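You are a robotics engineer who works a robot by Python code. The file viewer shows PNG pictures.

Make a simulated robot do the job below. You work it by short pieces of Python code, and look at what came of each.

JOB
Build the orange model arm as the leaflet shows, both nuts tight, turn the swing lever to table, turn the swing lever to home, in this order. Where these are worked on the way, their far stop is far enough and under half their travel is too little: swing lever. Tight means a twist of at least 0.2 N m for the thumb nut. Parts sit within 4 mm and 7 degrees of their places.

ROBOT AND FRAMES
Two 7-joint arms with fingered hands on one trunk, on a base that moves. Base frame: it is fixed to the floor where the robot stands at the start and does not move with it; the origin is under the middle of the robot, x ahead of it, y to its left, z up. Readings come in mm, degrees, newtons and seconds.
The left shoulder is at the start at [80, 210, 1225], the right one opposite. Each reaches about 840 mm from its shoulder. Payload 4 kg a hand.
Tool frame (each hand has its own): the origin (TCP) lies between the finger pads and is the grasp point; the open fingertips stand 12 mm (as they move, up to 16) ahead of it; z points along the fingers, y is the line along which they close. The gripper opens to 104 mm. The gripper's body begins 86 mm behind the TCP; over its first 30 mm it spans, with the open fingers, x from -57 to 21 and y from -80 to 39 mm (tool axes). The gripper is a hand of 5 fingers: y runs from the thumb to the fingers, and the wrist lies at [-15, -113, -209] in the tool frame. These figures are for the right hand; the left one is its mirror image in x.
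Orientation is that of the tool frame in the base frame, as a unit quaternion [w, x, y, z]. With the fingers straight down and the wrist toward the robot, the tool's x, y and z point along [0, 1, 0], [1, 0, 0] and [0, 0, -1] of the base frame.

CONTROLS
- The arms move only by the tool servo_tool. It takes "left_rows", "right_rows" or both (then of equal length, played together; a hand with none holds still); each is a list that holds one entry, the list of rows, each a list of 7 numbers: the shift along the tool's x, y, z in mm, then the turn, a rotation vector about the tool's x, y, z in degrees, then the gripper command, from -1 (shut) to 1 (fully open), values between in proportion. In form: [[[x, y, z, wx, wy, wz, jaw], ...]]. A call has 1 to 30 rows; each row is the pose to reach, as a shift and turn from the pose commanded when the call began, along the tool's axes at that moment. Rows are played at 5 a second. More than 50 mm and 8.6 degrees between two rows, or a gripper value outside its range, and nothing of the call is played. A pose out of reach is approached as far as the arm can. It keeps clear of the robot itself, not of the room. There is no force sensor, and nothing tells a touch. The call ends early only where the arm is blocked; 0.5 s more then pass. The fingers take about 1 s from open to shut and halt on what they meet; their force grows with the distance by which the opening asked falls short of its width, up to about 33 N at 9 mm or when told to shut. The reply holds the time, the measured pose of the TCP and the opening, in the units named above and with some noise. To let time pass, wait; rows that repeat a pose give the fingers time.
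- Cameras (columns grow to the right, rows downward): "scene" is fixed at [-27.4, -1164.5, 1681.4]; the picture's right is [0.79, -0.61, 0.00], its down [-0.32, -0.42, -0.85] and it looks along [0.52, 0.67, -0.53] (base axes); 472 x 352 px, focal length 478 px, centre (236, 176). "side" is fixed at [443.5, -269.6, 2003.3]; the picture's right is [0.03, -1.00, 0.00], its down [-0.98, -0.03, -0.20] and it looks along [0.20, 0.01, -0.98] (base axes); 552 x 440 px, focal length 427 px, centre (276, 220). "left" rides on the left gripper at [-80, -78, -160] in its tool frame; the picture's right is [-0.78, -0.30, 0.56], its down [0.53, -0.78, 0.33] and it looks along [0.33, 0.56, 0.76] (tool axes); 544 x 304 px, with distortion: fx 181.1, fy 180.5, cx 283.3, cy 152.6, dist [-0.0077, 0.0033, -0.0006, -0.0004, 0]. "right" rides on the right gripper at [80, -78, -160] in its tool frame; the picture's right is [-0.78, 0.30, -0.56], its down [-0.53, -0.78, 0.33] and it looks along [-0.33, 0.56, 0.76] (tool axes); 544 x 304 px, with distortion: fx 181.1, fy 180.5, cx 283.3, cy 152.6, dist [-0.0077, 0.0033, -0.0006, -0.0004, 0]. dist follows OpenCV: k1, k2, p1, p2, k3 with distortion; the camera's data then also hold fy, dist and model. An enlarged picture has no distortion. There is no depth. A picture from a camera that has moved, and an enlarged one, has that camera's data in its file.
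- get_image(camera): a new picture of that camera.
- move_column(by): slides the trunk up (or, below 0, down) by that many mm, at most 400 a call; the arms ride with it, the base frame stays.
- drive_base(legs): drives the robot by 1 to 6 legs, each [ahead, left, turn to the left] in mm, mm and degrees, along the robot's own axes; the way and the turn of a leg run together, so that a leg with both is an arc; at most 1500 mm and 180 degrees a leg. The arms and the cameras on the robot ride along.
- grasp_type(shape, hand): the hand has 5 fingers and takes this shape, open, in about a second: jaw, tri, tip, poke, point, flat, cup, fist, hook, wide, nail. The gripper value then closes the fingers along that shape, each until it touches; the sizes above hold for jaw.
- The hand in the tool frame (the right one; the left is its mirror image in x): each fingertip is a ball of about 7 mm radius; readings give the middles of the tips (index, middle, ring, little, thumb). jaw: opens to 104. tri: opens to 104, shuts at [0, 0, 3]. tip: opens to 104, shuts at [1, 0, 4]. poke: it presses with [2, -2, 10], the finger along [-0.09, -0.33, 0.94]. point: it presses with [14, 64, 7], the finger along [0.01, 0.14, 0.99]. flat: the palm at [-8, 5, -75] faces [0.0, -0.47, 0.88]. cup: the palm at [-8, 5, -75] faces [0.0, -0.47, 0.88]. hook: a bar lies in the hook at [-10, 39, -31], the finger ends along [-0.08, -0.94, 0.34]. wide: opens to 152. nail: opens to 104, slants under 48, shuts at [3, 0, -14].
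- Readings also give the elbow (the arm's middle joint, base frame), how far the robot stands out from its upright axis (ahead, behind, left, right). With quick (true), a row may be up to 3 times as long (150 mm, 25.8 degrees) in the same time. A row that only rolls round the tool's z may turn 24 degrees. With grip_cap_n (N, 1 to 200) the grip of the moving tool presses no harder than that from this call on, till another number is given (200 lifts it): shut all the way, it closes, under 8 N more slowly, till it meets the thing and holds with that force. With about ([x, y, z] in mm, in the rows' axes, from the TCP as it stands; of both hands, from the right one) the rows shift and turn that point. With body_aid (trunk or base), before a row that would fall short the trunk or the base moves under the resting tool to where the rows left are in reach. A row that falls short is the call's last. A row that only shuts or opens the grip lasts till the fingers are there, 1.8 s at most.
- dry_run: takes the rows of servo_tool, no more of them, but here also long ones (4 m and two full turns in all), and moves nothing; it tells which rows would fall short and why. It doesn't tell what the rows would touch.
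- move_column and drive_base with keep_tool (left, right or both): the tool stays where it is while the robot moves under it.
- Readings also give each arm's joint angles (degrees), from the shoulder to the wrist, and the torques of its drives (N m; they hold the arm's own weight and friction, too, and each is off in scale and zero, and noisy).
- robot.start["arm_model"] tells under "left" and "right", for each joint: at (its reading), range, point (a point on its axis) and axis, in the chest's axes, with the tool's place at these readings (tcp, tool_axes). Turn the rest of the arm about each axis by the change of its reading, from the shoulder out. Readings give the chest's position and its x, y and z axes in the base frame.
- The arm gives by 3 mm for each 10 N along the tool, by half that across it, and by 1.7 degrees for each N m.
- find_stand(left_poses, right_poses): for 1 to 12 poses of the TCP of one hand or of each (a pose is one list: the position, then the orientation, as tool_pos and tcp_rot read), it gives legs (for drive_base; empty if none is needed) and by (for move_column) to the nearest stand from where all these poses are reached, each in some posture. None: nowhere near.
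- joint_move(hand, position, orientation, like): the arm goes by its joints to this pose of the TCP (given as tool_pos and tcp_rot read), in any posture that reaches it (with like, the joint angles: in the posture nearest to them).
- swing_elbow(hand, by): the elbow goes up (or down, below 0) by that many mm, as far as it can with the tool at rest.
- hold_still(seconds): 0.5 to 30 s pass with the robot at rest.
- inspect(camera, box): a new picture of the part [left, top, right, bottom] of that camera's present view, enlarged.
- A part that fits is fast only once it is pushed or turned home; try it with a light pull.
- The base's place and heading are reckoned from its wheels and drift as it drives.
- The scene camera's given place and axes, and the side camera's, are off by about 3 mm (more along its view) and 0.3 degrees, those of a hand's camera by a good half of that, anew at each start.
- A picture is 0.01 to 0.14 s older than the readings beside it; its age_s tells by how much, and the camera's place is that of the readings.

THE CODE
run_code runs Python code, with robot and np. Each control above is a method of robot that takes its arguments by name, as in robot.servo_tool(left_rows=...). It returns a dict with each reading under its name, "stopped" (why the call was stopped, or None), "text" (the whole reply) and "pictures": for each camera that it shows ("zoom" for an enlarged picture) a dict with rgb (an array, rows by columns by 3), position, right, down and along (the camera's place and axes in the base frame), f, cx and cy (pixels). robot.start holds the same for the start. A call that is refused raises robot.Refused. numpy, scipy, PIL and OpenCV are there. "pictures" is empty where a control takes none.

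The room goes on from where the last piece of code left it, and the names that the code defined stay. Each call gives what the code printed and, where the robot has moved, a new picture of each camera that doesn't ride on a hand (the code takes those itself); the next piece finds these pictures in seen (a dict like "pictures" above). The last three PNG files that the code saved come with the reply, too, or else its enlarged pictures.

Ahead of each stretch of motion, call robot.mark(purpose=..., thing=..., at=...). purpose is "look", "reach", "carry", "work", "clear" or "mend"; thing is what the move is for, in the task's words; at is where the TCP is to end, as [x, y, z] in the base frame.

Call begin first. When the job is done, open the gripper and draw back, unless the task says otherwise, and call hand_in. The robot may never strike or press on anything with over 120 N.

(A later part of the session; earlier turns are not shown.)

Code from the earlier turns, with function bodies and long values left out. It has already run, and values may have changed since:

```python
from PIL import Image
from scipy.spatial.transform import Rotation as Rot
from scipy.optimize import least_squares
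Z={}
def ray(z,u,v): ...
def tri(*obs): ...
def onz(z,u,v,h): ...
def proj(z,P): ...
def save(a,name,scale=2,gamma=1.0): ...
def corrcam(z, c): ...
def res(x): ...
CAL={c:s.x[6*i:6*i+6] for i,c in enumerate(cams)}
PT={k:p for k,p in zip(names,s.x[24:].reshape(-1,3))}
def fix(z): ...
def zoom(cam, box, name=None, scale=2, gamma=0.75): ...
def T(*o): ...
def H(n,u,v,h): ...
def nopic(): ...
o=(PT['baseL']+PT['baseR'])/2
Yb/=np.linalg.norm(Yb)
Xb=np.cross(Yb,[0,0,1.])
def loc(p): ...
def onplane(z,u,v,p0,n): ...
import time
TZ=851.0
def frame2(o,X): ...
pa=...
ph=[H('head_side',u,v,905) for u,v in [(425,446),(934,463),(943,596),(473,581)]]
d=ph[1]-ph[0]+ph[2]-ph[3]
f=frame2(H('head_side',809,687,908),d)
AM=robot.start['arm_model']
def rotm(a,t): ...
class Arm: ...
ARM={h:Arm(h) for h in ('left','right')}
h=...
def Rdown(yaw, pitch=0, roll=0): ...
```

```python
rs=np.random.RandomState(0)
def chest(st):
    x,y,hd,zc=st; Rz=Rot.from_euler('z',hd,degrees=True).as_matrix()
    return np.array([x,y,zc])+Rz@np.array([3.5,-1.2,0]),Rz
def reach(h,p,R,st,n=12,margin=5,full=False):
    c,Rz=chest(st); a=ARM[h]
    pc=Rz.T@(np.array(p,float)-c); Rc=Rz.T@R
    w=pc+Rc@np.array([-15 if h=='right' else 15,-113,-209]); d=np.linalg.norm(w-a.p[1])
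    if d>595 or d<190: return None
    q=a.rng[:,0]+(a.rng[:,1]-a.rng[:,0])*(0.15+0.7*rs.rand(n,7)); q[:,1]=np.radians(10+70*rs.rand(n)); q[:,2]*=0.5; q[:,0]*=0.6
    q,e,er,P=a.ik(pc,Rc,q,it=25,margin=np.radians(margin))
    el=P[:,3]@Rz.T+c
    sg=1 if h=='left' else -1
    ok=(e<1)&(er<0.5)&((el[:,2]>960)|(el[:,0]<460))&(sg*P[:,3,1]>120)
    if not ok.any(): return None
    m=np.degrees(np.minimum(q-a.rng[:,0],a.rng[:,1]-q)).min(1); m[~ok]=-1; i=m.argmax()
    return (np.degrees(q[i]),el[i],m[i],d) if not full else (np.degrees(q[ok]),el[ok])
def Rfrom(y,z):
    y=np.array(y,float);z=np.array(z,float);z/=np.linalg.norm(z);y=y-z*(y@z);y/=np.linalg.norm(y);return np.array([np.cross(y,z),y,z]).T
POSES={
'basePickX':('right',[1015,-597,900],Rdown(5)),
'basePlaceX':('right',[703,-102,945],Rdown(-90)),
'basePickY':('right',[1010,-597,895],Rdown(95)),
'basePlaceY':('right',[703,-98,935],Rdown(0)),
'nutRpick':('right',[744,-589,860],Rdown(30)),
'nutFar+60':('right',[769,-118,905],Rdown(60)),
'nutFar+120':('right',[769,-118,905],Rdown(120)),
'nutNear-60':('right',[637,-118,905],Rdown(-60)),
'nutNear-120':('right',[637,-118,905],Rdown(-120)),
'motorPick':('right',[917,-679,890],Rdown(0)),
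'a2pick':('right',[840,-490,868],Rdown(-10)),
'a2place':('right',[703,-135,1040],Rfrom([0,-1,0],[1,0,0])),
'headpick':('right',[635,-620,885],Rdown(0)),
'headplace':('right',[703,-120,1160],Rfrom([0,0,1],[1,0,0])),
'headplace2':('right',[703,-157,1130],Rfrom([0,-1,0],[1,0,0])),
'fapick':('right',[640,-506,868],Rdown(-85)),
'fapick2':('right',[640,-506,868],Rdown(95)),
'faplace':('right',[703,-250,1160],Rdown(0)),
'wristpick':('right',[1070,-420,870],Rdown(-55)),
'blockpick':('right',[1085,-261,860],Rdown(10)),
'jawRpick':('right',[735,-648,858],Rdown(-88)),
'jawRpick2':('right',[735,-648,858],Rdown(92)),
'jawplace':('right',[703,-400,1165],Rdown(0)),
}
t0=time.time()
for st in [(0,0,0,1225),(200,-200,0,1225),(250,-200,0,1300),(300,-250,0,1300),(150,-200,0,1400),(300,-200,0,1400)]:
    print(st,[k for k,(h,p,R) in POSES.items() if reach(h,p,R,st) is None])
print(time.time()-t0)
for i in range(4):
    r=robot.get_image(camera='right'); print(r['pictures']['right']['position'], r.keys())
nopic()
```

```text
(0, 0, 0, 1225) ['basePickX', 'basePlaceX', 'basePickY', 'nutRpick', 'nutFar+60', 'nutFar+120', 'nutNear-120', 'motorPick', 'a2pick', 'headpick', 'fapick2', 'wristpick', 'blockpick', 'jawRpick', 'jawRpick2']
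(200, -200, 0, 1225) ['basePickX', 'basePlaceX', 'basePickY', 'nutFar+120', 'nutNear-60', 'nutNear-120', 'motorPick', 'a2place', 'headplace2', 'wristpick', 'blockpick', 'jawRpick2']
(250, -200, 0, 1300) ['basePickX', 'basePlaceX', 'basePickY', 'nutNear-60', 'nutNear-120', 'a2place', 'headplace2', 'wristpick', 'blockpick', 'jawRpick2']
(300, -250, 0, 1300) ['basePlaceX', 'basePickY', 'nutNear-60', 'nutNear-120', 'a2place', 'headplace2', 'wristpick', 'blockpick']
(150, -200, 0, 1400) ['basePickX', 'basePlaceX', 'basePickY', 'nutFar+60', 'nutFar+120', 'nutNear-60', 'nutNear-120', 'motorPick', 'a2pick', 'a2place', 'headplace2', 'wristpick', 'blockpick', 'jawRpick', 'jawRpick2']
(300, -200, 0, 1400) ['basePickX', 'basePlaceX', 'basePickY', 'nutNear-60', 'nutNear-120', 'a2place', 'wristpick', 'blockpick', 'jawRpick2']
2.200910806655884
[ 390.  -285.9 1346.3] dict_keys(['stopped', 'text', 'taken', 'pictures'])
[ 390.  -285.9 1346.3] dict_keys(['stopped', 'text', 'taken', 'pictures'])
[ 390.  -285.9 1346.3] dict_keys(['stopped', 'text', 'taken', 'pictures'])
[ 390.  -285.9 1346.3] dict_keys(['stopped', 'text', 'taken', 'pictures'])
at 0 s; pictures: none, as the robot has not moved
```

```python
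print('leg foot',H('full',296,628,0),'corner NL',H('full2',147,397,851),'edge',H('full2',700,420,851),'NR',H('full',655,697,851))
zs=zoom('side',[0,0,552,440]); Z['side0']=zs
print([onz(zs,2*u,2*v,851) for u,v in [(459,279),(449,67),(54,265)]], 'right leg?',onz(zs,2*368,2*277,0))
print('leaflet top',T('side0',2*57,2*29,'full',463,109),T('side0',2*236,2*34,'full',617,170))
S=robot.start
def Rq(q): return Rot.from_quat([q[1],q[2],q[3],q[0]]).as_matrix()
def qR(R): q=Rot.from_matrix(R).as_quat(); return [float(q[3]),float(q[0]),float(q[1]),float(q[2])]
p=np.array(S['right_tool_pos']); R=Rq(S['right_tcp_rot'])
for nm,u,v,x in [('thumb IP',308,497,-10),('thumb tip',274,572,0),('thumb mcp',311,370,0),('thumb base',328,270,0),('idx PIP',580,340,0),('idx DIP',611,407,-2),('idx tip',610,445,6),('lit PIP',673,374,-53),('lit DIP',707,415,-52),('lit MCP',622,280,-48),('ring PIP',692,350,-37),('mid MCP',600,225,-12)]:
    print(nm,R.T@(onplane(Z['c'],u,v,p+R[:,0]*x,R[:,0])-p))
for st in [(310,-370,0,1225),(290,-350,0,1225),(290,-350,10,1225),(230,-230,0,1225),(200,-150,0,1225),(200,-200,0,1300)]:
  for roll in (20,30):
    R1=Rdown(95,0,roll); R2=Rdown(0,0,roll)
    print(st,roll,R1[:,2],reach('right',[1022,-596,887],R1,st),reach('right',[703,-110,950],R2,st))
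nopic()
```

```text
leg foot [600.18 276.47   0.  ] corner NL [536.24 329.57 851.  ] edge [ 530.68 -210.93  851.  ] NR [ 531.89 -764.87  851.  ]
[array([ 532.68, -762.53,  851.  ]), array([1159.41, -766.91,  851.  ]), array([536.3 , 327.53, 851.  ])] right leg? [ 593.63 -701.23    0.  ]
leaflet top (array([1066.03,  256.63, 1114.8 ]), [2.21, 2.21]) (array([1059.  , -161.23, 1121.8 ]), [0.6, 0.6])
thumb IP [-10.   -52.34 -22.08]
thumb tip [ -0.  -59.1   3.1]
thumb mcp [ -0.   -42.8  -53.23]
thumb base [  0.   -35.37 -80.38]
idx PIP [  0.    44.28 -36.74]
idx DIP [ -2.    52.83 -13.85]
idx tip [ 6.   57.57  3.07]
lit PIP [-53.    38.45 -48.33]
lit DIP [-52.    50.36 -31.91]
lit MCP [-48.    26.   -77.76]
ring PIP [-37.    56.5  -44.12]
mid MCP [-12.    44.11 -76.14]
(310, -370, 0, 1225) 20 [-0.34 -0.03 -0.94] None None
(310, -370, 0, 1225) 30 [-0.5  -0.04 -0.87] None (array([-19.33,  55.65, -71.79,  84.49,  13.29, -78.06, 104.65]), array([ 627.33, -516.95, 1051.66]), np.float64(36.943634715909795), np.float64(417.60771867744864))
(290, -350, 0, 1225) 20 [-0.34 -0.03 -0.94] None (array([-19.53,  63.6 , -75.36,  80.18,  22.72, -83.25, 100.27]), array([ 628.17, -488.94, 1088.24]), np.float64(31.754598039005533), np.float64(433.6005974347538))
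(290, -350, 0, 1225) 30 [-0.5  -0.04 -0.87] None (array([-32.22,  37.11, -35.82,  86.18,  -4.49, -78.23,  79.33]), array([ 519.26, -480.27,  976.81]), np.float64(36.76677378888792), np.float64(411.2174873971847))
(290, -350, 10, 1225) 20 [-0.34 -0.03 -0.94] None (array([-14.71,  47.7 , -58.2 ,  88.54,   5.43, -92.04,  89.68]), array([ 608.2 , -468.33, 1016.36]), np.float64(22.958160730803822), np.float64(402.0037812394441))
(290, -350, 10, 1225) 30 [-0.5  -0.04 -0.87] None (array([-23.83,  31.29, -35.03,  94.27,  -8.61, -82.17,  79.39]), array([ 530.34, -473.33,  960.99]), np.float64(32.83037014302827), np.float64(379.195981552464))
(230, -230, 0, 1225) 20 [-0.34 -0.03 -0.94] None (array([  6.99,  77.73, -96.2 ,  93.9 ,  38.01, -68.88, 104.35]), array([ 599.42, -495.15, 1164.76]), np.float64(46.11914216171375), np.float64(380.7835368287608))
(230, -230, 0, 1225) 30 [-0.5  -0.04 -0.87] None (array([ 11.5 ,  48.3 , -73.64,  97.57,  19.54, -70.97,  84.05]), array([ 522.76, -502.61, 1022.42]), np.float64(44.03280273828522), np.float64(365.7123369465101))
(200, -150, 0, 1225) 20 [-0.34 -0.03 -0.94] None (array([ -1.59,  31.07, -34.66,  98.79,   7.89, -83.93,  47.5 ]), array([ 421.89, -367.44,  960.48]), np.float64(31.070769910248252), np.float64(360.58912601812716))
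(200, -150, 0, 1225) 30 [-0.5  -0.04 -0.87] None (array([ 24.83,  40.42, -67.24, 100.84,  24.47, -69.5 ,  64.64]), array([ 444.32, -455.88,  992.71]), np.float64(45.49859518280104), np.float64(351.9658710215529))
(200, -200, 0, 1300) 20 [-0.34 -0.03 -0.94] None (array([  6.05,  36.13, -61.07,  86.8 ,   9.19, -69.31,  66.36]), array([ 447.17, -445.18, 1053.04]), np.float64(45.69061180262435), np.float64(408.9155652902882))
(200, -200, 0, 1300) 30 [-0.5  -0.04 -0.87] None (array([ 19.36,  41.14, -78.22,  88.93,  17.06, -56.44,  77.14]), array([ 457.63, -492.78, 1072.49]), np.float64(58.067658929395), np.float64(400.67572904986594))
at 0 s; pictures: none, as the robot has not moved
```

```python
for st in [(320,-390,0,1225),(300,-370,0,1225),(300,-370,0,1180),(230,-230,0,1225),(200,-150,0,1225),(200,-200,0,1300)]:
  for roll in (-25,-30):
    R1=Rdown(95,0,roll); R2=Rdown(0,0,roll)
    a=reach('right',[1022,-596,887],R1,st,n=30);b=reach('right',[703,-110,930],R2,st,n=30)
    print(st,roll,None if a is None else (a[0].round(),round(a[2]),round(a[3])),None if b is None else (b[0].round(),b[1].round(),round(b[2]),round(b[3])))
from scipy.interpolate import PchipInterpolator
ODO=np.zeros(3)  # world = Rz(ODO[2]) * (odom-OC) + OC + ODO[:2]
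OC=np.array([703.,-118.,0]); DZ={'left':0.,'right':0.}
def o2w(p,R=None):
    Rz=Rot.from_euler('z',ODO[2],degrees=True).as_matrix(); q=Rz@(np.array(p,float)-OC)+OC+[ODO[0],ODO[1],0]
    return q if R is None else (q,Rz@R)
def w2o(p,R=None):
    Rz=Rot.from_euler('z',-ODO[2],degrees=True).as_matrix(); q=Rz@(np.array(p,float)-OC-[ODO[0],ODO[1],0])+OC
    return q if R is None else (q,Rz@R)
def meas_o(h): return np.array(S[h+'_tool_pos'],float),Rq(S[h+'_tcp_rot'])
def meas(h): return o2w(*meas_o(h))
CMD={h:meas_o(h) for h in ('left','right')}; GR={'left':1.,'right':1.}
def cmd(h): return o2w(*CMD[h])
def resync(hs=('left','right')):
    for h in hs: CMD[h]=meas_o(h)
def ang(Ra,Rb): return np.degrees(Rot.from_matrix(Ra.T@Rb).magnitude())
def path(h,wps,v=38.,w=7.,start=None,ease=True):
    # wps: list of (p,R,grip or None) in world; returns list of poses, a flowing path through them
    p0,R0=cmd(h) if start is None else start[:2]; g0=GR[h] if start is None else start[2]
    P=[np.array(p0)];Rs=[R0];G=[g0];t=[0.]
    for wp in wps:
        p=np.array(wp[0],float);R=Rs[-1] if wp[1] is None else wp[1];g=G[-1] if len(wp)<3 or wp[2] is None else wp[2]
        vv=wp[3] if len(wp)>3 else v
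        t.append(t[-1]+max(np.linalg.norm(p-P[-1])/vv,ang(Rs[-1],R)/w,0.3)); P.append(p);Rs.append(R);G.append(g)
    t=np.array(t); fp=PchipInterpolator(t,np.array(P)); 
    from scipy.spatial.transform import Slerp
    sl=Slerp(t,Rot.from_matrix(np.array(Rs)))
    n=int(np.ceil(t[-1]))+(1 if ease and t[-1]>2 else 0)
    while True:
        u=np.arange(1,n+1)/n
        if ease and n>3:
            wts=np.ones(n); wts[0]=wts[-1]=0.5; u=np.cumsum(wts)/wts.sum()
        tt=np.minimum(u*t[-1],t[-1]); out=[(fp(x),sl(x).as_matrix(),float(np.interp(x,t,G))) for x in tt]
        pr=[(p0,R0)]+out
        if all(np.linalg.norm(a[0]-b[0])<49 and ang(a[1],b[1])<8.4 for a,b in zip(pr[:-1],pr[1:])): return out
        n+=1
def mkrows(h,poses):
    p0,R0=cmd(h)
    return [[float(x) for x in np.r_[R0.T@(p-p0),np.degrees(Rot.from_matrix(R0.T@R).as_rotvec()),np.clip(g,-1,1)]] for p,R,g in poses]
def show(hs=('left','right')):
    for h in hs:
        p,R=meas(h); pc,Rc=cmd(h)
        print(h,'at',p,'dev',p-pc,'rot',np.degrees(Rot.from_matrix(R@Rc.T).as_rotvec()),'w',S[h+'_gripper_width'],'q',np.round(S[h+'_joint angles']),'el',np.round(S[h+'_elbow']))
def play(left=None,right=None,quiet=False,**kw):
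    global S
    d={h:list(x) for h,x in (('left',left),('right',right)) if x}
    n=max(len(x) for x in d.values())
    for h in d: d[h]+= [d[h][-1]]*(n-len(d[h]))
    k=int(np.ceil(n/30)); m=int(np.ceil(n/k))
    for i in range(0,n,m):
        S=robot.servo_tool(**{h+'_rows':[mkrows(h,d[h][i:i+m])] for h in d},**kw)
        for h in d:
            l=d[h][i:i+m][-1]; CMD[h]=w2o(l[0],l[1]); GR[h]=l[2]
        bad=[h for h in d if np.linalg.norm(meas(h)[0]-cmd(h)[0])>15]
        if S['stopped'] or bad:
            print('STOPPED',S['stopped'],bad,S['text'][:500]); show(d); resync(list(d)); raise RuntimeError('stopped')
    if not quiet: show(d)
def go(h,wps,v=38.,w=7.,**kw): play(**{h:path(h,wps,v,w)},**kw)
def dry(h,poses):
    if len(poses)>30: poses=[poses[i] for i in np.linspace(0,len(poses)-1,30).round().astype(int)]
    r=robot.dry_run(**{h+'_rows':[mkrows(h,poses)]}); return r['text']
def grip(h,g,n=1,**kw):
    p,R=cmd(h); play(**{h:[(p,R,g)]*n},**kw)
def gw(w,full=104.): return 2*w/full-1
def mark(purpose,thing,at): robot.mark(purpose=purpose,thing=thing,at=[float(x) for x in w2o(at)])
def pose_base(): return np.array(S['robot x, y, heading'],float)
def drive_to(x,y,hd=0,**kw):
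    global S
    b=pose_base(); t=w2o([x,y,0]); a=np.radians(b[2]); d=t[:2]-b[:2]
    S=robot.drive_base(legs=[[float(d[0]*np.cos(a)+d[1]*np.sin(a)),float(-d[0]*np.sin(a)+d[1]*np.cos(a)),float(hd-ODO[2]-b[2])]],**kw)
    resync(); print(S['stopped'],S['robot x, y, heading'],S['chest position'])
def column(by,**kw):
    global S
    S=robot.move_column(by=float(by),**kw); resync(); print(S['stopped'],S['chest position'])
def shape(h,s):
    global S
    S=robot.grasp_type(shape=s,hand=h); GR[h]=1.; print(S[h+'_fingertips'])
print(dry('right',path('right',[([600,-400,1100],Rdown(60,0,-20))])))
nopic()
```

```text
(320, -390, 0, 1225) -25 (array([ 21.,  75., -86.,  18., -54.,  66.,  59.]), 16, 587) None
(320, -390, 0, 1225) -30 (array([  26.,   78., -106.,   28.,  -33.,   56.,   54.]), 26, 573) None
(300, -370, 0, 1225) -25 None None
(300, -370, 0, 1225) -30 None None
(300, -370, 0, 1180) -25 None None
(300, -370, 0, 1180) -30 (array([ 23.,  80., -97.,  18., -40.,  65.,  55.]), 16, 586) None
(230, -230, 0, 1225) -25 None None
(230, -230, 0, 1225) -30 None None
(200, -150, 0, 1225) -25 None (array([ -15.,   96., -121.,   73., -113.,   84.,  -94.]), array([ 571., -299., 1269.]), 26, 460)
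(200, -150, 0, 1225) -30 None (array([ -14.,   86., -108.,   69.,   53.,  -96.,   78.]), array([ 575., -304., 1212.]), 19, 473)
(200, -200, 0, 1300) -25 None (array([-22.,  64., -83.,  54.,  23., -94.,  70.]), array([ 537., -328., 1167.]), 21, 516)
(200, -200, 0, 1300) -30 None None
every row is in reach
right fingertips at the last pose, as now bent (base frame): [[623.0, -346.0, 1096.0], [638.0, -353.0, 1101.0], [651.0, -361.0, 1111.0], [656.0, -366.0, 1134.0], [569.0, -450.0, 1099.0]]
at 0 s; pictures: scene, side
```

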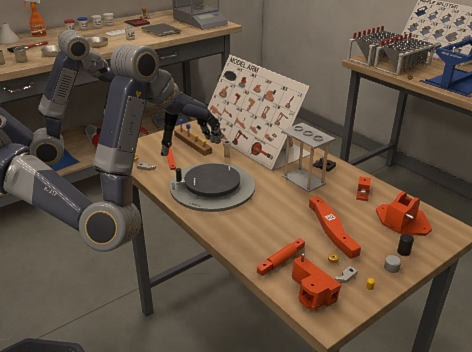

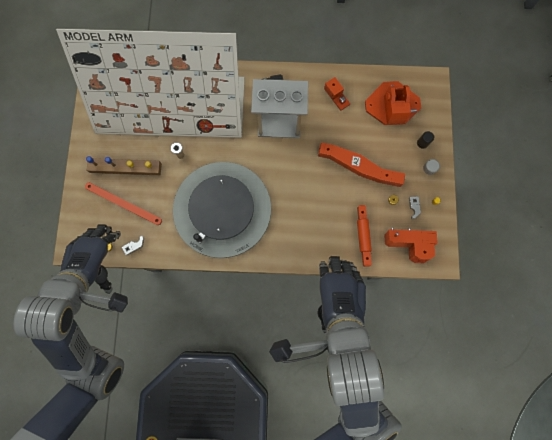

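```python
mark('reach','thumb nut',[590,187,862])
shape('left','tri'); show()
zoom('left',[170,80,400,290],'a',gamma=0.6)
zoom('scene',[40,20,140,100],'b',gamma=0.6)
```

```text
[[-9.3, 58.6, 3.6], [8.7, 60.0, 3.4], [25.5, -8.5, -49.9], [37.1, -9.7, -56.8], [-0.2, -58.3, 2.1]]
left at [ 528.2   82.5 1096.4] dev [-0.4  0.1  0.5] rot [0. 0. 0.] w 102.0 q [ -24.   54.    6.   99.  -18. -116.    5.] el [ 292.  116. 1033.]
right at [ 467.4 -364.8 1185.7] dev [-0.3  0.   0.1] rot [0. 0. 0.] w 103.8 q [  57.   75.  -29.   98.   59. -116.   13.] el [ 229. -452. 1132.]
at 1 s; pictures: scene, side, a.png, b.png
```

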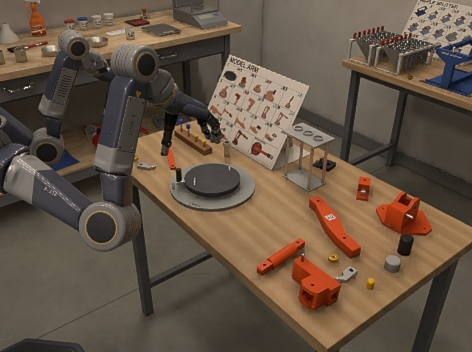

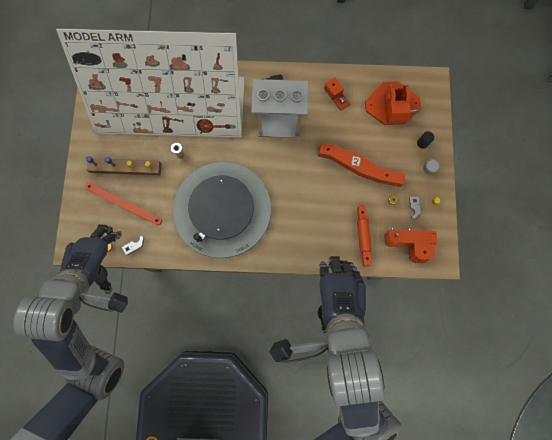

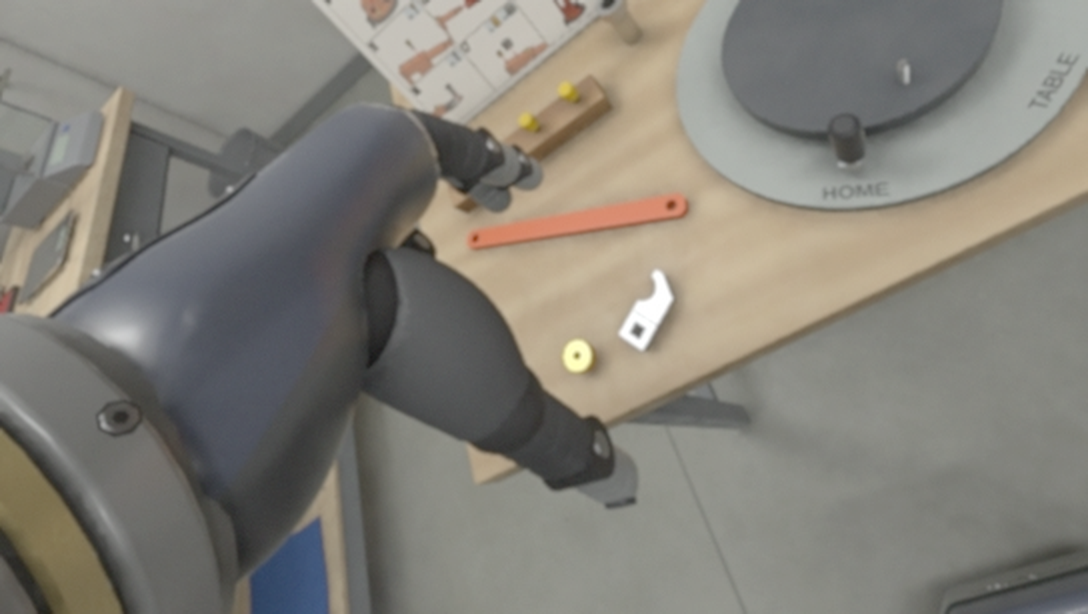

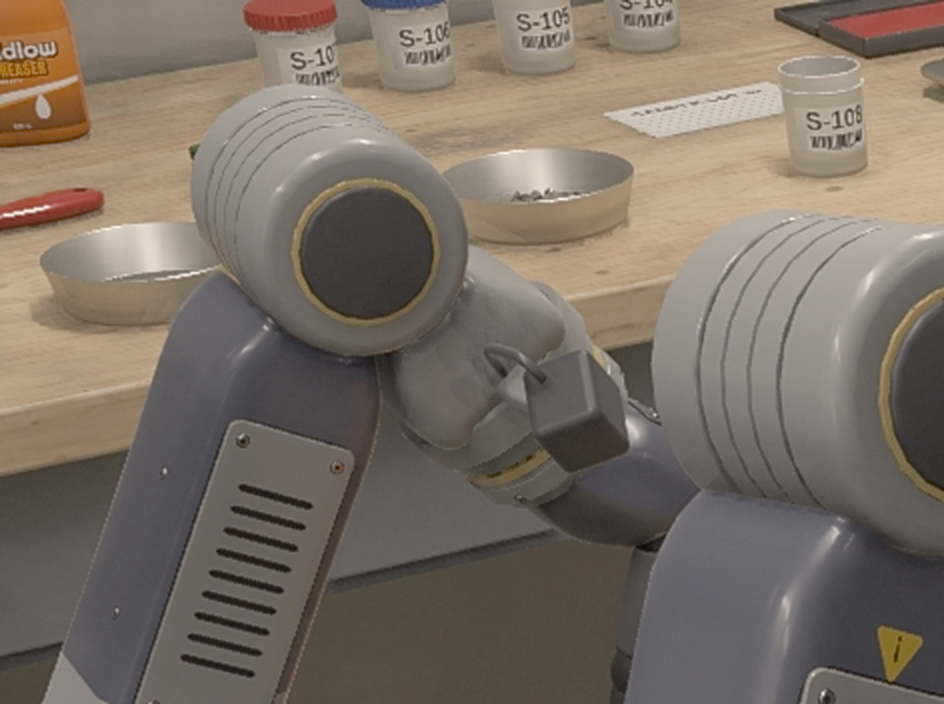

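```python
def rng_ok(h,p,yaws,st,pitch=0,roll=0):
    return ''.join('#' if reach(h,p,Rdown(y,pitch,roll),st,n=16) is not None else '.' for y in yaws)
ys=list(range(-150,151,15)); print(ys)
for st in [(230,-230,0,1225),(230,-230,0,1330),(300,-330,0,1330),(200,-100,0,1330),(300,-120,0,1330),(300,-230,0,1400),(380,-400,0,1330)]:
    print(st)
    for nm,p in [('near',[637,-118,905]),('far',[769,-118,905])]:
        print('  ',nm,'L',rng_ok('left',p,ys,st),'R',rng_ok('right',p,ys,st))
nopic()
```

```text
[-150, -135, -120, -105, -90, -75, -60, -45, -30, -15, 0, 15, 30, 45, 60, 75, 90, 105, 120, 135, 150]
(230, -230, 0, 1225)
   near L ##################### R ........#############
   far L ##################### R ........#.#########..
(230, -230, 0, 1330)
   near L ################.#### R ........#############
   far L .##################.. R .........#########...
(300, -330, 0, 1330)
   near L ##################### R ...........#########.
   far L ##################### R ...........######....
(200, -100, 0, 1330)
   near L ################.#### R ###.#################
   far L ...###########....... R .....#############...
(300, -120, 0, 1330)
   near L ###############.#.### R ###..################
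   far L ###############.#.#.. R ...##################
(300, -230, 0, 1400)
   near L ##################### R ........#############
   far L #################.### R .........##########..
(380, -400, 0, 1330)
   near L ##################### R ...............###...
   far L ##################### R .....................
at 1 s; pictures: none, as the robot has not moved
```

```python
B0=(PT['baseL']+PT['baseR'])/2; B0[2]=851; RB0=Rot.from_euler('z',4.8,degrees=True).as_matrix()
gp=B0+RB0@np.array([-19,1.5,59]); gR=Rdown(94.8,0,-10)
mark('reach','base of the model arm',gp)
drive_to(385,-400,0)
show()
pre=gp-gR[:,2]*70
pr=path('right',[([960,-660,1060],Rdown(65,0,-8)),(pre,gR)])
pl=path('left',[([745,-13,1060],Rdown(-30))])
print(dry('right',pr+[(gp,gR,1)])); print(dry('left',pl))
```

```text
None [388.6, -412.7, 0.1] [391.4, -410.1, 1223.5]
left at [ 917.3 -325.6 1097.3] dev [0. 0. 0.] rot [0. 0. 0.] w 102.0 q [ -24.   54.    6.   99.  -18. -116.    5.] el [ 678. -291. 1031.]
right at [ 854.  -772.9 1187.3] dev [0. 0. 0.] rot [0. 0. 0.] w 103.8 q [  56.   75.  -29.   99.   59. -116.   13.] el [ 619. -865. 1131.]
every row is in reach
right fingertips at the last pose, as now bent (base frame): [[1002.0, -538.0, 906.0], [1018.0, -536.0, 908.0], [1034.0, -535.0, 915.0], [1046.0, -536.0, 936.0], [1017.0, -655.0, 908.0]]
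every row is in reach
left fingertips at the last pose, as now bent (base frame): [[792.0, -50.0, 1057.0], [801.0, -35.0, 1056.0], [753.0, 12.0, 1115.0], [756.0, 22.0, 1122.0], [694.0, 17.0, 1058.0]]
at 4 s; pictures: scene, side
```

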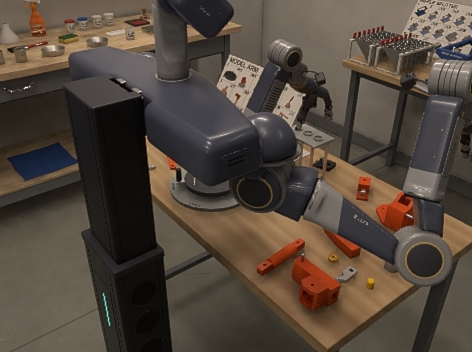

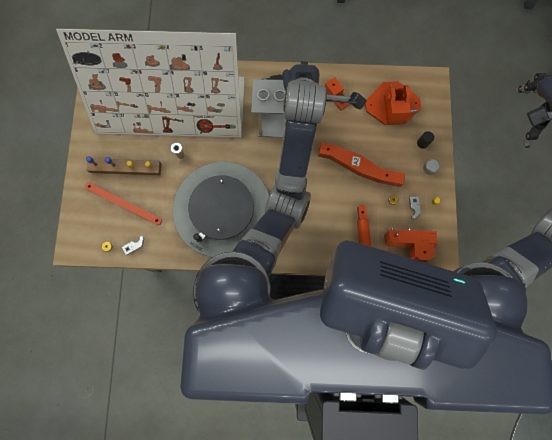

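```python
def handzoom(h,box,name,scale=2,gamma=0.7):
    z=zoom(h,box,None,scale,gamma)
    z['odo']=(z['position'].copy(),z['right'].copy(),z['down'].copy(),z['along'].copy()); z['tool_o']=meas_o(h); z['cmd_o']=CMD[h]
    toworld(z); Z[name]=z; save(z['rgb'],name,scale,gamma); return z
def toworld(z):
    p,M=o2w(z['odo'][0],np.array(z['odo'][1:]).T); z['position']=p; z['right'],z['down'],z['along']=M.T
def look(cam,P,half,name,scale=2,gamma=0.7):
    # zoom on world point P, showing about +-half mm
    if cam in('left','right'):
        z=robot.get_image(camera=cam)['pictures'][cam]; z['cam']=cam; fix(z)
        z['odo']=(z['position'],z['right'],z['down'],z['along']); toworld(z); W,Hh=544,304
    else:
        z=fix(dict(robot.start['pictures'][cam],cam=cam)); W,Hh=(552,440) if cam=='side' else (472,352)
    c=proj(z,P); d=(np.array(P)-z['position'])@z['along']; r=max(half*z['f']/d,Hh/12.); rw=r*W/Hh
    box=[max(0,c[0]-rw),max(0,c[1]-r),min(W,c[0]+rw),min(Hh,c[1]+r)]
    return (handzoom if cam in('left','right') else zoom)(cam,box,name,scale,gamma)
handzoom('left',[200,20,520,200],'L1')
look('left',[1085,-261,860],60,'L2')
look('side',[590,150,860],60,'nl_side')
```

```text
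at 4 s; pictures: L1.png, L2.png, nl_side.png
```

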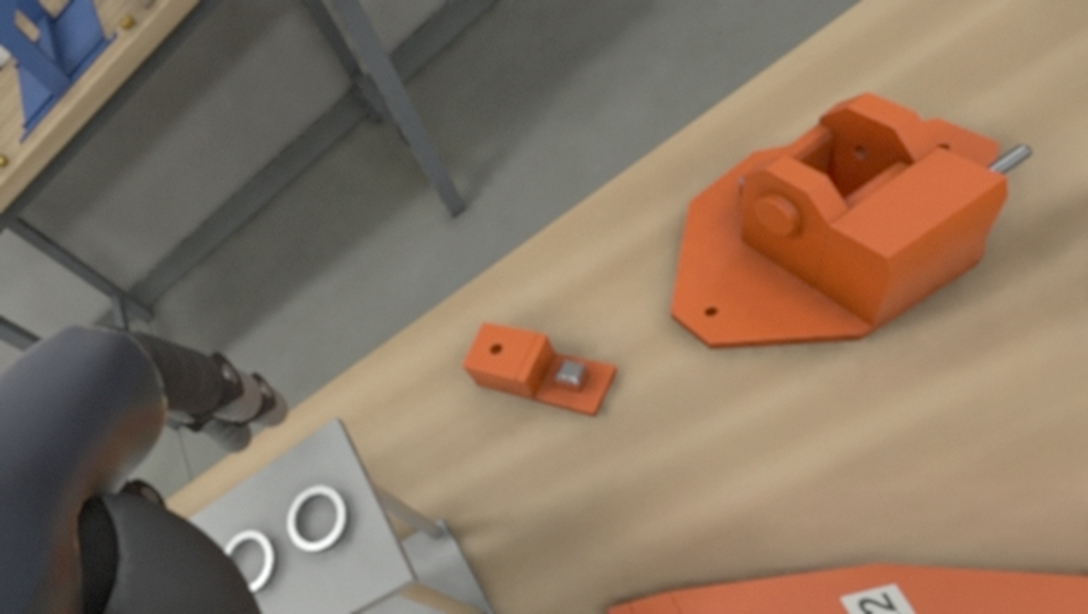

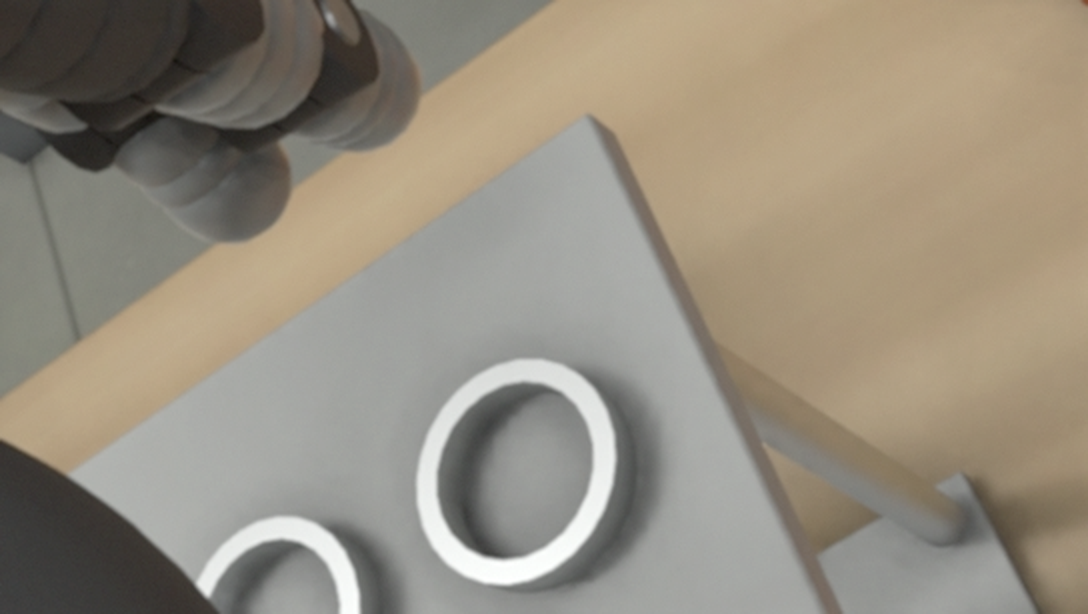

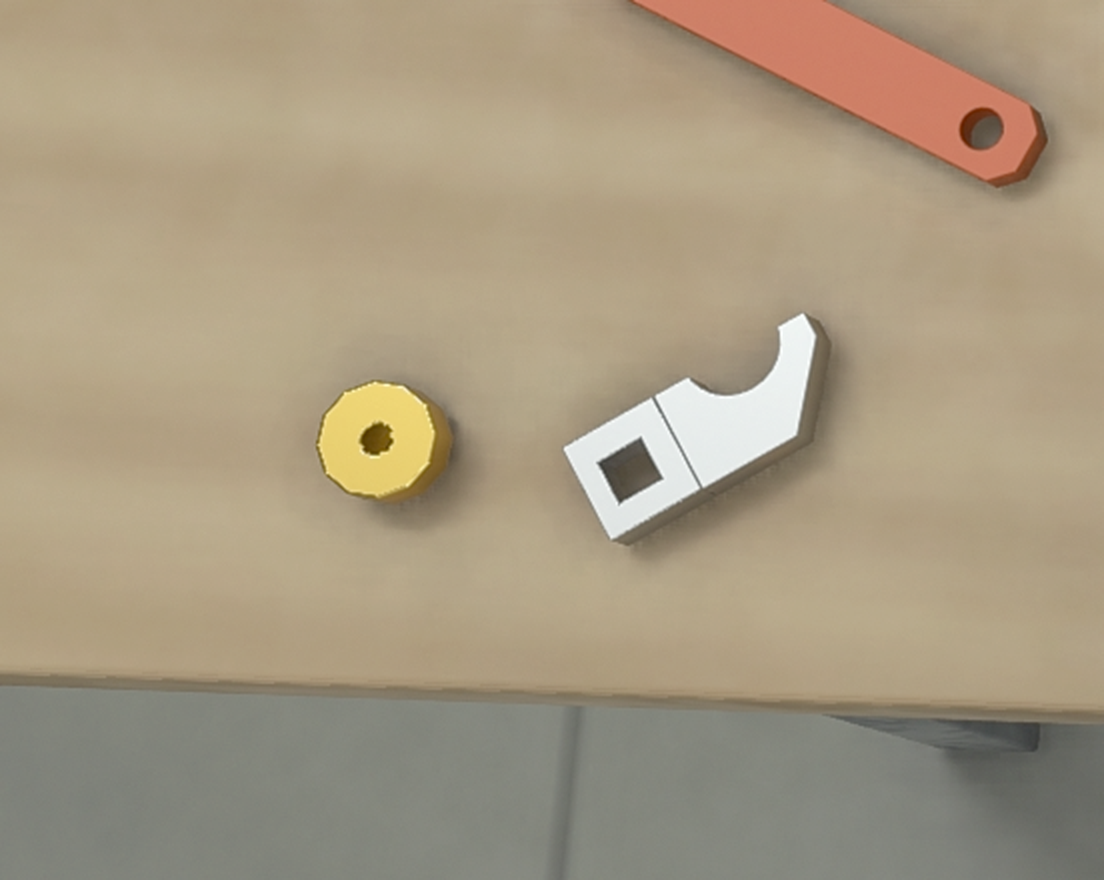

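```python
def reg(obs,sig=(8,8,0.6),dz=True,apply=True):
    # obs: (picture, world point, u, v) in hand-camera pictures taken at this stand
    global ODO
    old=ODO.copy()
    def rr(x):
        global ODO
        ODO=x[:3]; r=[]
        for n in set(o[0] for o in obs): toworld(Z[n]); Z[n]['position']=Z[n]['position']+[0,0,x[3]]
        for n,P,u,v in obs:
            z=Z[n]; d=(np.array(P)-z['position'])@z['along']; r+=list((proj(z,P)-[u,v])*d/(z['f']*z['s'])/0.6)
        return np.r_[r,(x[:3]-old)/np.array(sig),x[3]/(1.5 if dz else 0.01)]
    s=least_squares(rr,np.r_[old,0.],loss='soft_l1',diff_step=None); r=rr(s.x)
    print('ODO',s.x,'res mm',np.round(r[:-4]*0.6,1))
    ODO=s.x[:3].copy() if apply else old
    for n in set(o[0] for o in obs): toworld(Z[n])
    return s.x
Bw=lambda l: B0+RB0@np.array(l,float)
reg([('L1',PT['wristH'],496,349),('L1',PT['baseL'],711,312),('L2',PT['stFR'],589,114),('L1',PT['stNR'],413,580),('L1',Bw([-55.9,25,69]),885,257),('L1',Bw([-55.6,-25.4,69]),1005,177)])
PT['nutL']=H('nl_side',376,439,865); print(PT['nutL'])
pr=path('right',[([960,-660,1060],Rdown(65,0,-8)),(pre,gR)])
pl=path('left',[([745,-13,1060],Rdown(-30))])
play(left=pl,right=pr)
look('right',gp-[0,0,20],90,'R2')
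```

```text
ODO [-2.57  1.56 -0.72  1.38] res mm [-0.4 -0.  -0.6 -0.2 -0.   0.1  0.1 -0.2  0.9  0.4  0.1 -0. ]
[589.23 186.69 865.  ]
left at [ 746.52  -14.01 1060.5 ] dev [ 1.52 -1.01  0.5 ] rot [ 0.11 -0.2  -0.21] w 102.0 q [  -1.  102.   88.  109.  -75. -115. -132.] el [ 765. -226. 1284.]
right at [1000.71 -596.95  979.7 ] dev [ 1.95 -0.12  0.76] rot [-0.02  0.12 -0.11] w 103.7 q [ 27.  70. -49.  47.  83. -91. -87.] el [ 711. -760. 1112.]
at 8 s; pictures: scene, side, R2.png
```

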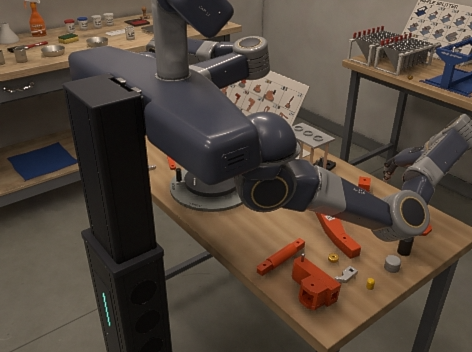

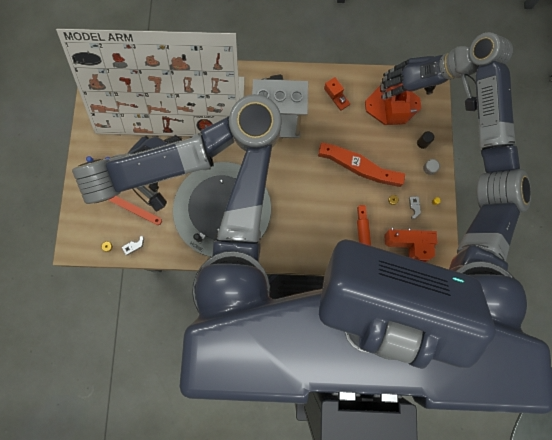

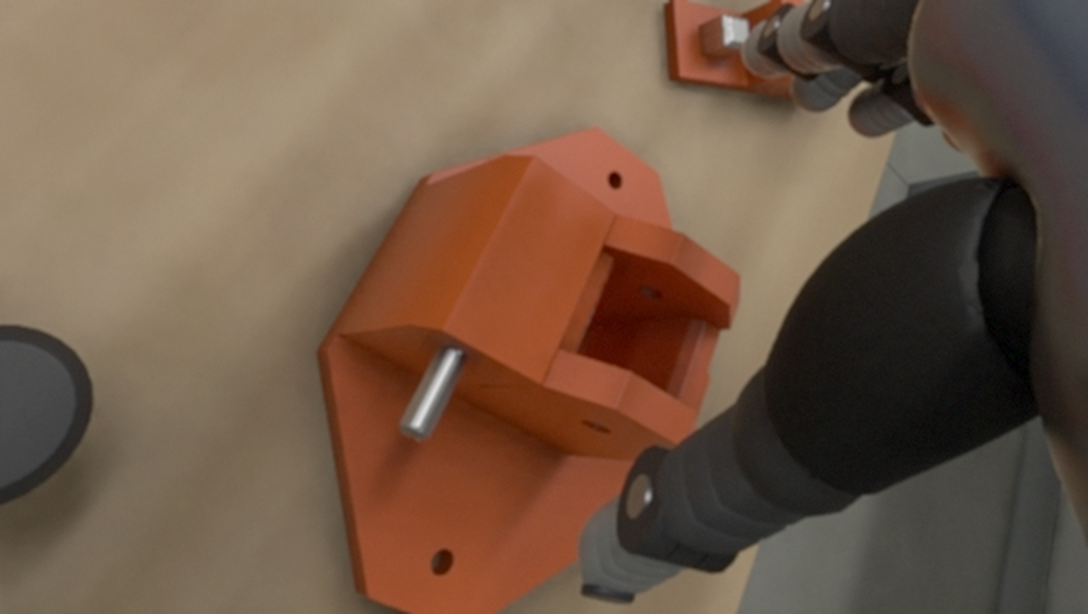

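```python
x=reg([('R2',PT['baseL'],615,180),('R2',PT['baseR'],442,561),('R2',Bw([-55.9,25,69]),536,155),('R2',Bw([-55.6,-25.4,69]),444,331)],sig=(3,3,0.3))
print(meas('right')[0],cmd('right')[0])
def devfix(h,k=1.0):
    # take the measured pose as the commanded one while the hand is free
    CMD[h]=meas_o(h)
devfix('right'); devfix('left')
g=gp-[0,0,x[3]]
go('right',[(g-gR[:,2]*35,gR,gw(85)),(g,gR,gw(78))],v=22)
grip('right',-1)
print(S['right_fingertips'])
look('right',gp-[0,0,20],80,'R3')
```

```text
ODO [-3.89  1.67 -0.61 -0.28] res mm [-0.1 -0.1  0.6  0.2 -0.6  0.1  0.1 -0.2]
[1000.33 -596.26  979.7 ] [ 998.39 -596.14  978.94]
right at [1010.54 -595.27  909.1 ] dev [-0.33  0.55 -1.18] rot [-0.02  0.23  0.  ] w 78.2 q [ 24.  66. -49.  38.  81. -85. -96.] el [ 710. -744. 1092.]
right at [1010.74 -595.67  909.2 ] dev [-0.13  0.14 -1.08] rot [-0.02  0.12 -0.  ] w 47.5 q [ 24.  66. -49.  38.  81. -85. -96.] el [ 710. -744. 1092.]
[[5.9, 27.7, 4.6], [-11.1, 32.8, 2.8], [-27.0, 32.6, -0.6], [-41.9, 29.4, -11.3], [0.0, -33.3, 2.7]]
at 11 s; pictures: scene, side, R3.png
```

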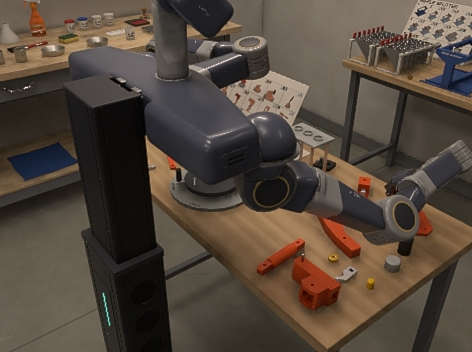

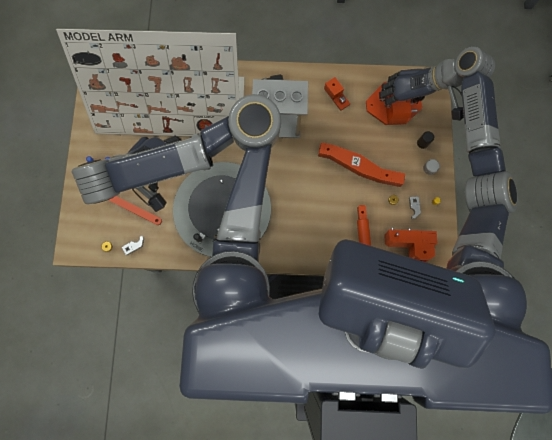

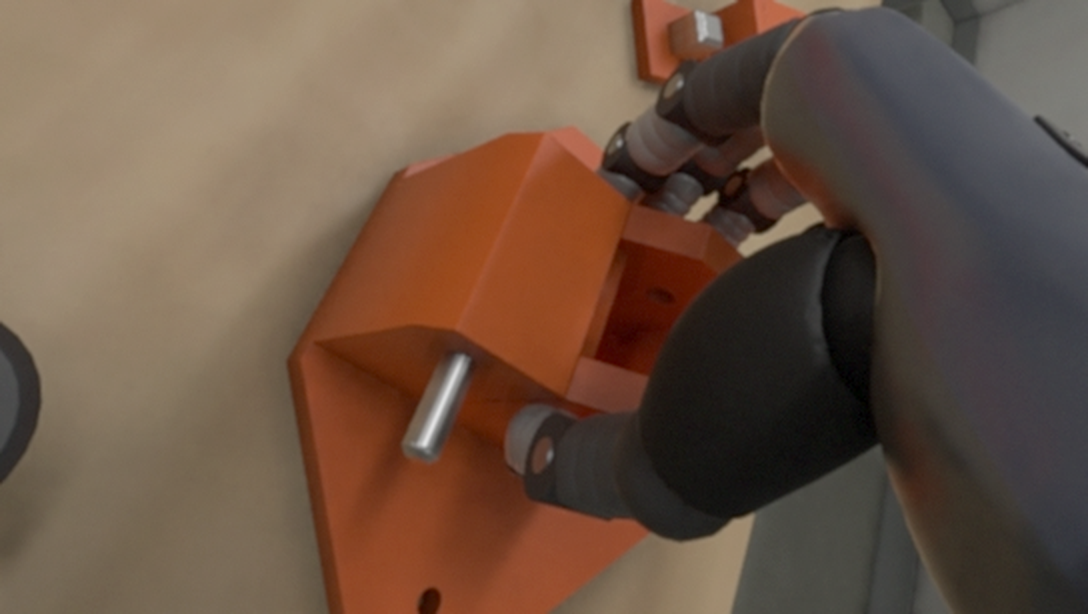

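```python
mark('carry','base of the model arm',[703,-98,945])
p,R=cmd('right')
pr=path('right',[(p+[-2,0,35],R,None,20),(p+[-40,15,85],Rdown(80,0,-10)),([810,-470,1010],Rdown(0,0,-10))])
print(dry('right',pr))
play(right=pr)
p,R=meas('right')
look('right',p-[0,0,35],100,'R4')
look('side',p-[0,0,35],100,'S4')
```

```text
every row is in reach
right fingertips at the last pose, as now bent (base frame): [[844.0, -465.0, 1004.0], [850.0, -482.0, 1008.0], [850.0, -497.0, 1013.0], [846.0, -510.0, 1028.0], [783.0, -472.0, 1006.0]]
right at [ 810.17 -469.63 1008.  ] dev [ 0.17  0.37 -2.  ] rot [ 0.1  -0.25  0.31] w 39.2 q [  19.   66.  -75.  116.   30. -115.   68.] el [ 719. -723. 1095.]
at 15 s; pictures: scene, side, R4.png, S4.png
```

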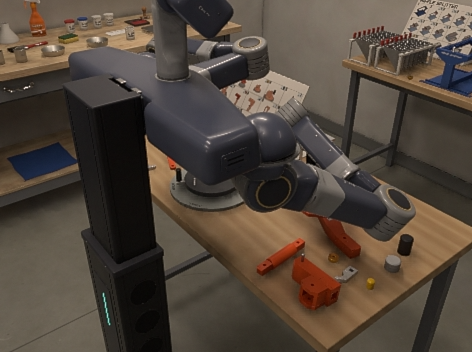

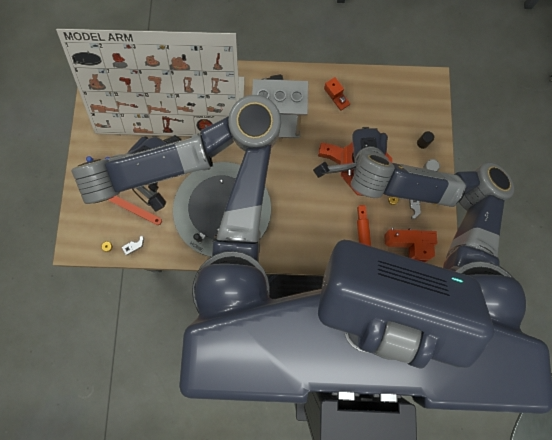

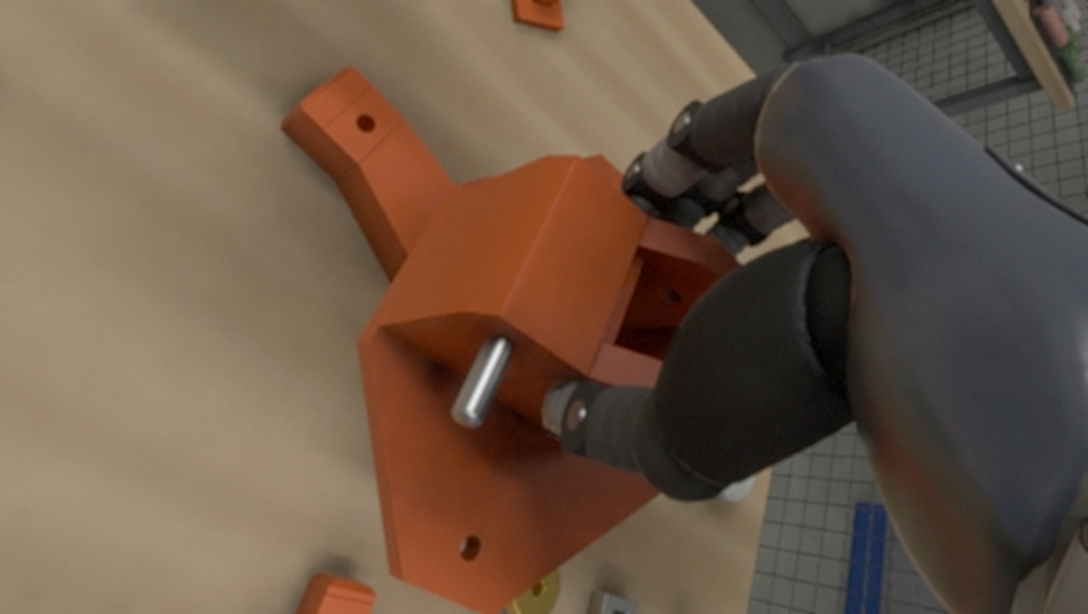

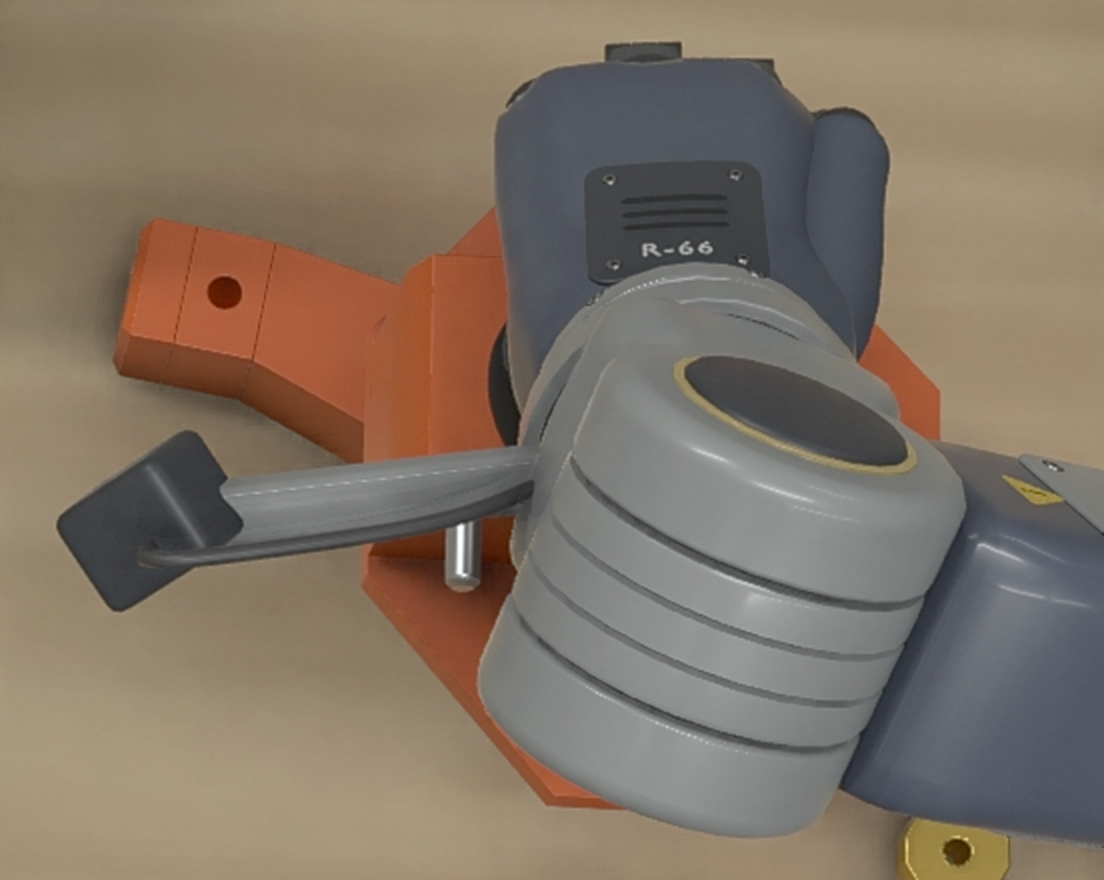

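```python
print(S['right_fingertips'])
def fitpose(obs,p0,R0,sp=10,sr=10,verbose=True):
    # obs: (picture, local point, u, v); returns world pose of the body
    def rr(x):
        R=Rot.from_rotvec(np.radians(x[3:])).as_matrix()@R0; r=[]
        for n,l,u,v in obs:
            z=Z[n]; P=p0+x[:3]+R@np.array(l,float); d=(P-z['position'])@z['along']
            r+=list((proj(z,P)-[u,v])*d/(z['f']*z['s'])/0.4)
        return np.r_[r,x[:3]/sp,x[3:]/sr]
    s=least_squares(rr,np.zeros(6),loss='soft_l1'); x=s.x
    if verbose: print('fit shift',x[:3],'rot',x[3:],'sd',np.sqrt(np.diag(np.linalg.inv(s.jac.T@s.jac))),'res',np.round(rr(x)[:-6]*0.4,1))
    return p0+x[:3],Rot.from_rotvec(np.radians(x[3:])).as_matrix()@R0
def rel(tool,body): return tool[1].T@(body[0]-tool[0]),tool[1].T@body[1]
def comp(tool,r): return tool[0]+tool[1]@r[0],tool[1]@r[1]
def toolfor(body,r): R=body[1]@r[1].T; return body[0]-R@r[0],R
# refine the base's local points on the picture taken before the grip
def loc_from(n,u,v,n2,u2,v2): x,e=T(n,u,v,n2,u2,v2); return RB0.T@(x-B0)
BL={'rearL':[-55.9,25,69],'rearR':[-55.7,-25.3,69],'holeR':[0,-65.9,9.4],'holeL':[0,65.9,9.4],'peg':[-46.3,-46.5,59],'plRR':[-59.5,-30,9.4],'plR':[-15.6,-80,9.4],'flatR':[-26,-25.3,69],'flatL':[-26,25,69],'footR':[-59.1,-25.2,9.4],'inL':[0,15.6,59.5]}
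for k in BL: print(k,proj(Z['R2'],Bw(BL[k])).round(),proj(Z['R3'],Bw(BL[k])).round())
r0=rel((gp,gR),(B0,RB0)); t=meas('right'); b=comp(t,r0)
b1=fitpose([('R4',BL['rearL'],580,158),('R4',BL['rearR'],502,316),('R4',BL['holeR'],470,547),('R4',BL['plRR'],360,343),('R4',BL['plR'],404,577),('R4',BL['flatR'],587,378),('R4',BL['inL'],674,296),('R4',BL['footR'],381,327),('R4',BL['peg'],466,415),('S4',BL['peg'],462,586),('S4',BL['rearL'],435,255)],*b)
rB=rel(t,b1); print(r0[0],rB[0])
for f in S['right_fingertips']: print(b1[1].T@(t[0]+t[1]@np.array(f)-b1[0]))
nopic()
```

```text
[[6.6, 26.9, 4.7], [-11.5, 32.3, 4.2], [-27.3, 31.6, 0.5], [-42.5, 25.8, -12.5], [0.7, -31.5, 2.2]]
rearL [533. 156.] [546. 124.]
rearR [444. 330.] [460. 318.]
holeR [443. 562.] [434. 589.]
holeL [614. 180.] [593. 177.]
peg [415. 434.] [426. 442.]
plRR [329. 351.] [307. 350.]
plR [371. 598.] [357. 633.]
flatR [541. 384.] [565. 385.]
flatL [615. 214.] [631. 196.]
footR [339. 336.] [318. 333.]
inL [649. 290.] [660. 286.]
fit shift [-2.99 -1.22  0.75] rot [ 0.18 -0.51 -2.1 ] sd [0.35 0.58 0.87 0.38 0.45 0.31] res [-0.1 -0.8 -0.3 -0.2  0.1  0.   3.2 -1.2 -0.1  1.2  0.2 -0.5 -0.8 -0.   0.1 -0.6  0.3  1.1  0.1  2.3  0.3  2.6]
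[-8.47 -1.5  61.4 ] [-9.78 -4.49 60.86]
[-27.18  30.89  52.1 ]
[-9.66 36.97 55.74]
[ 5.25 36.88 62.17]
[18.12 31.68 77.7 ]
[-19.68 -27.24  56.13]
at 15 s; pictures: none, as the robot has not moved
```

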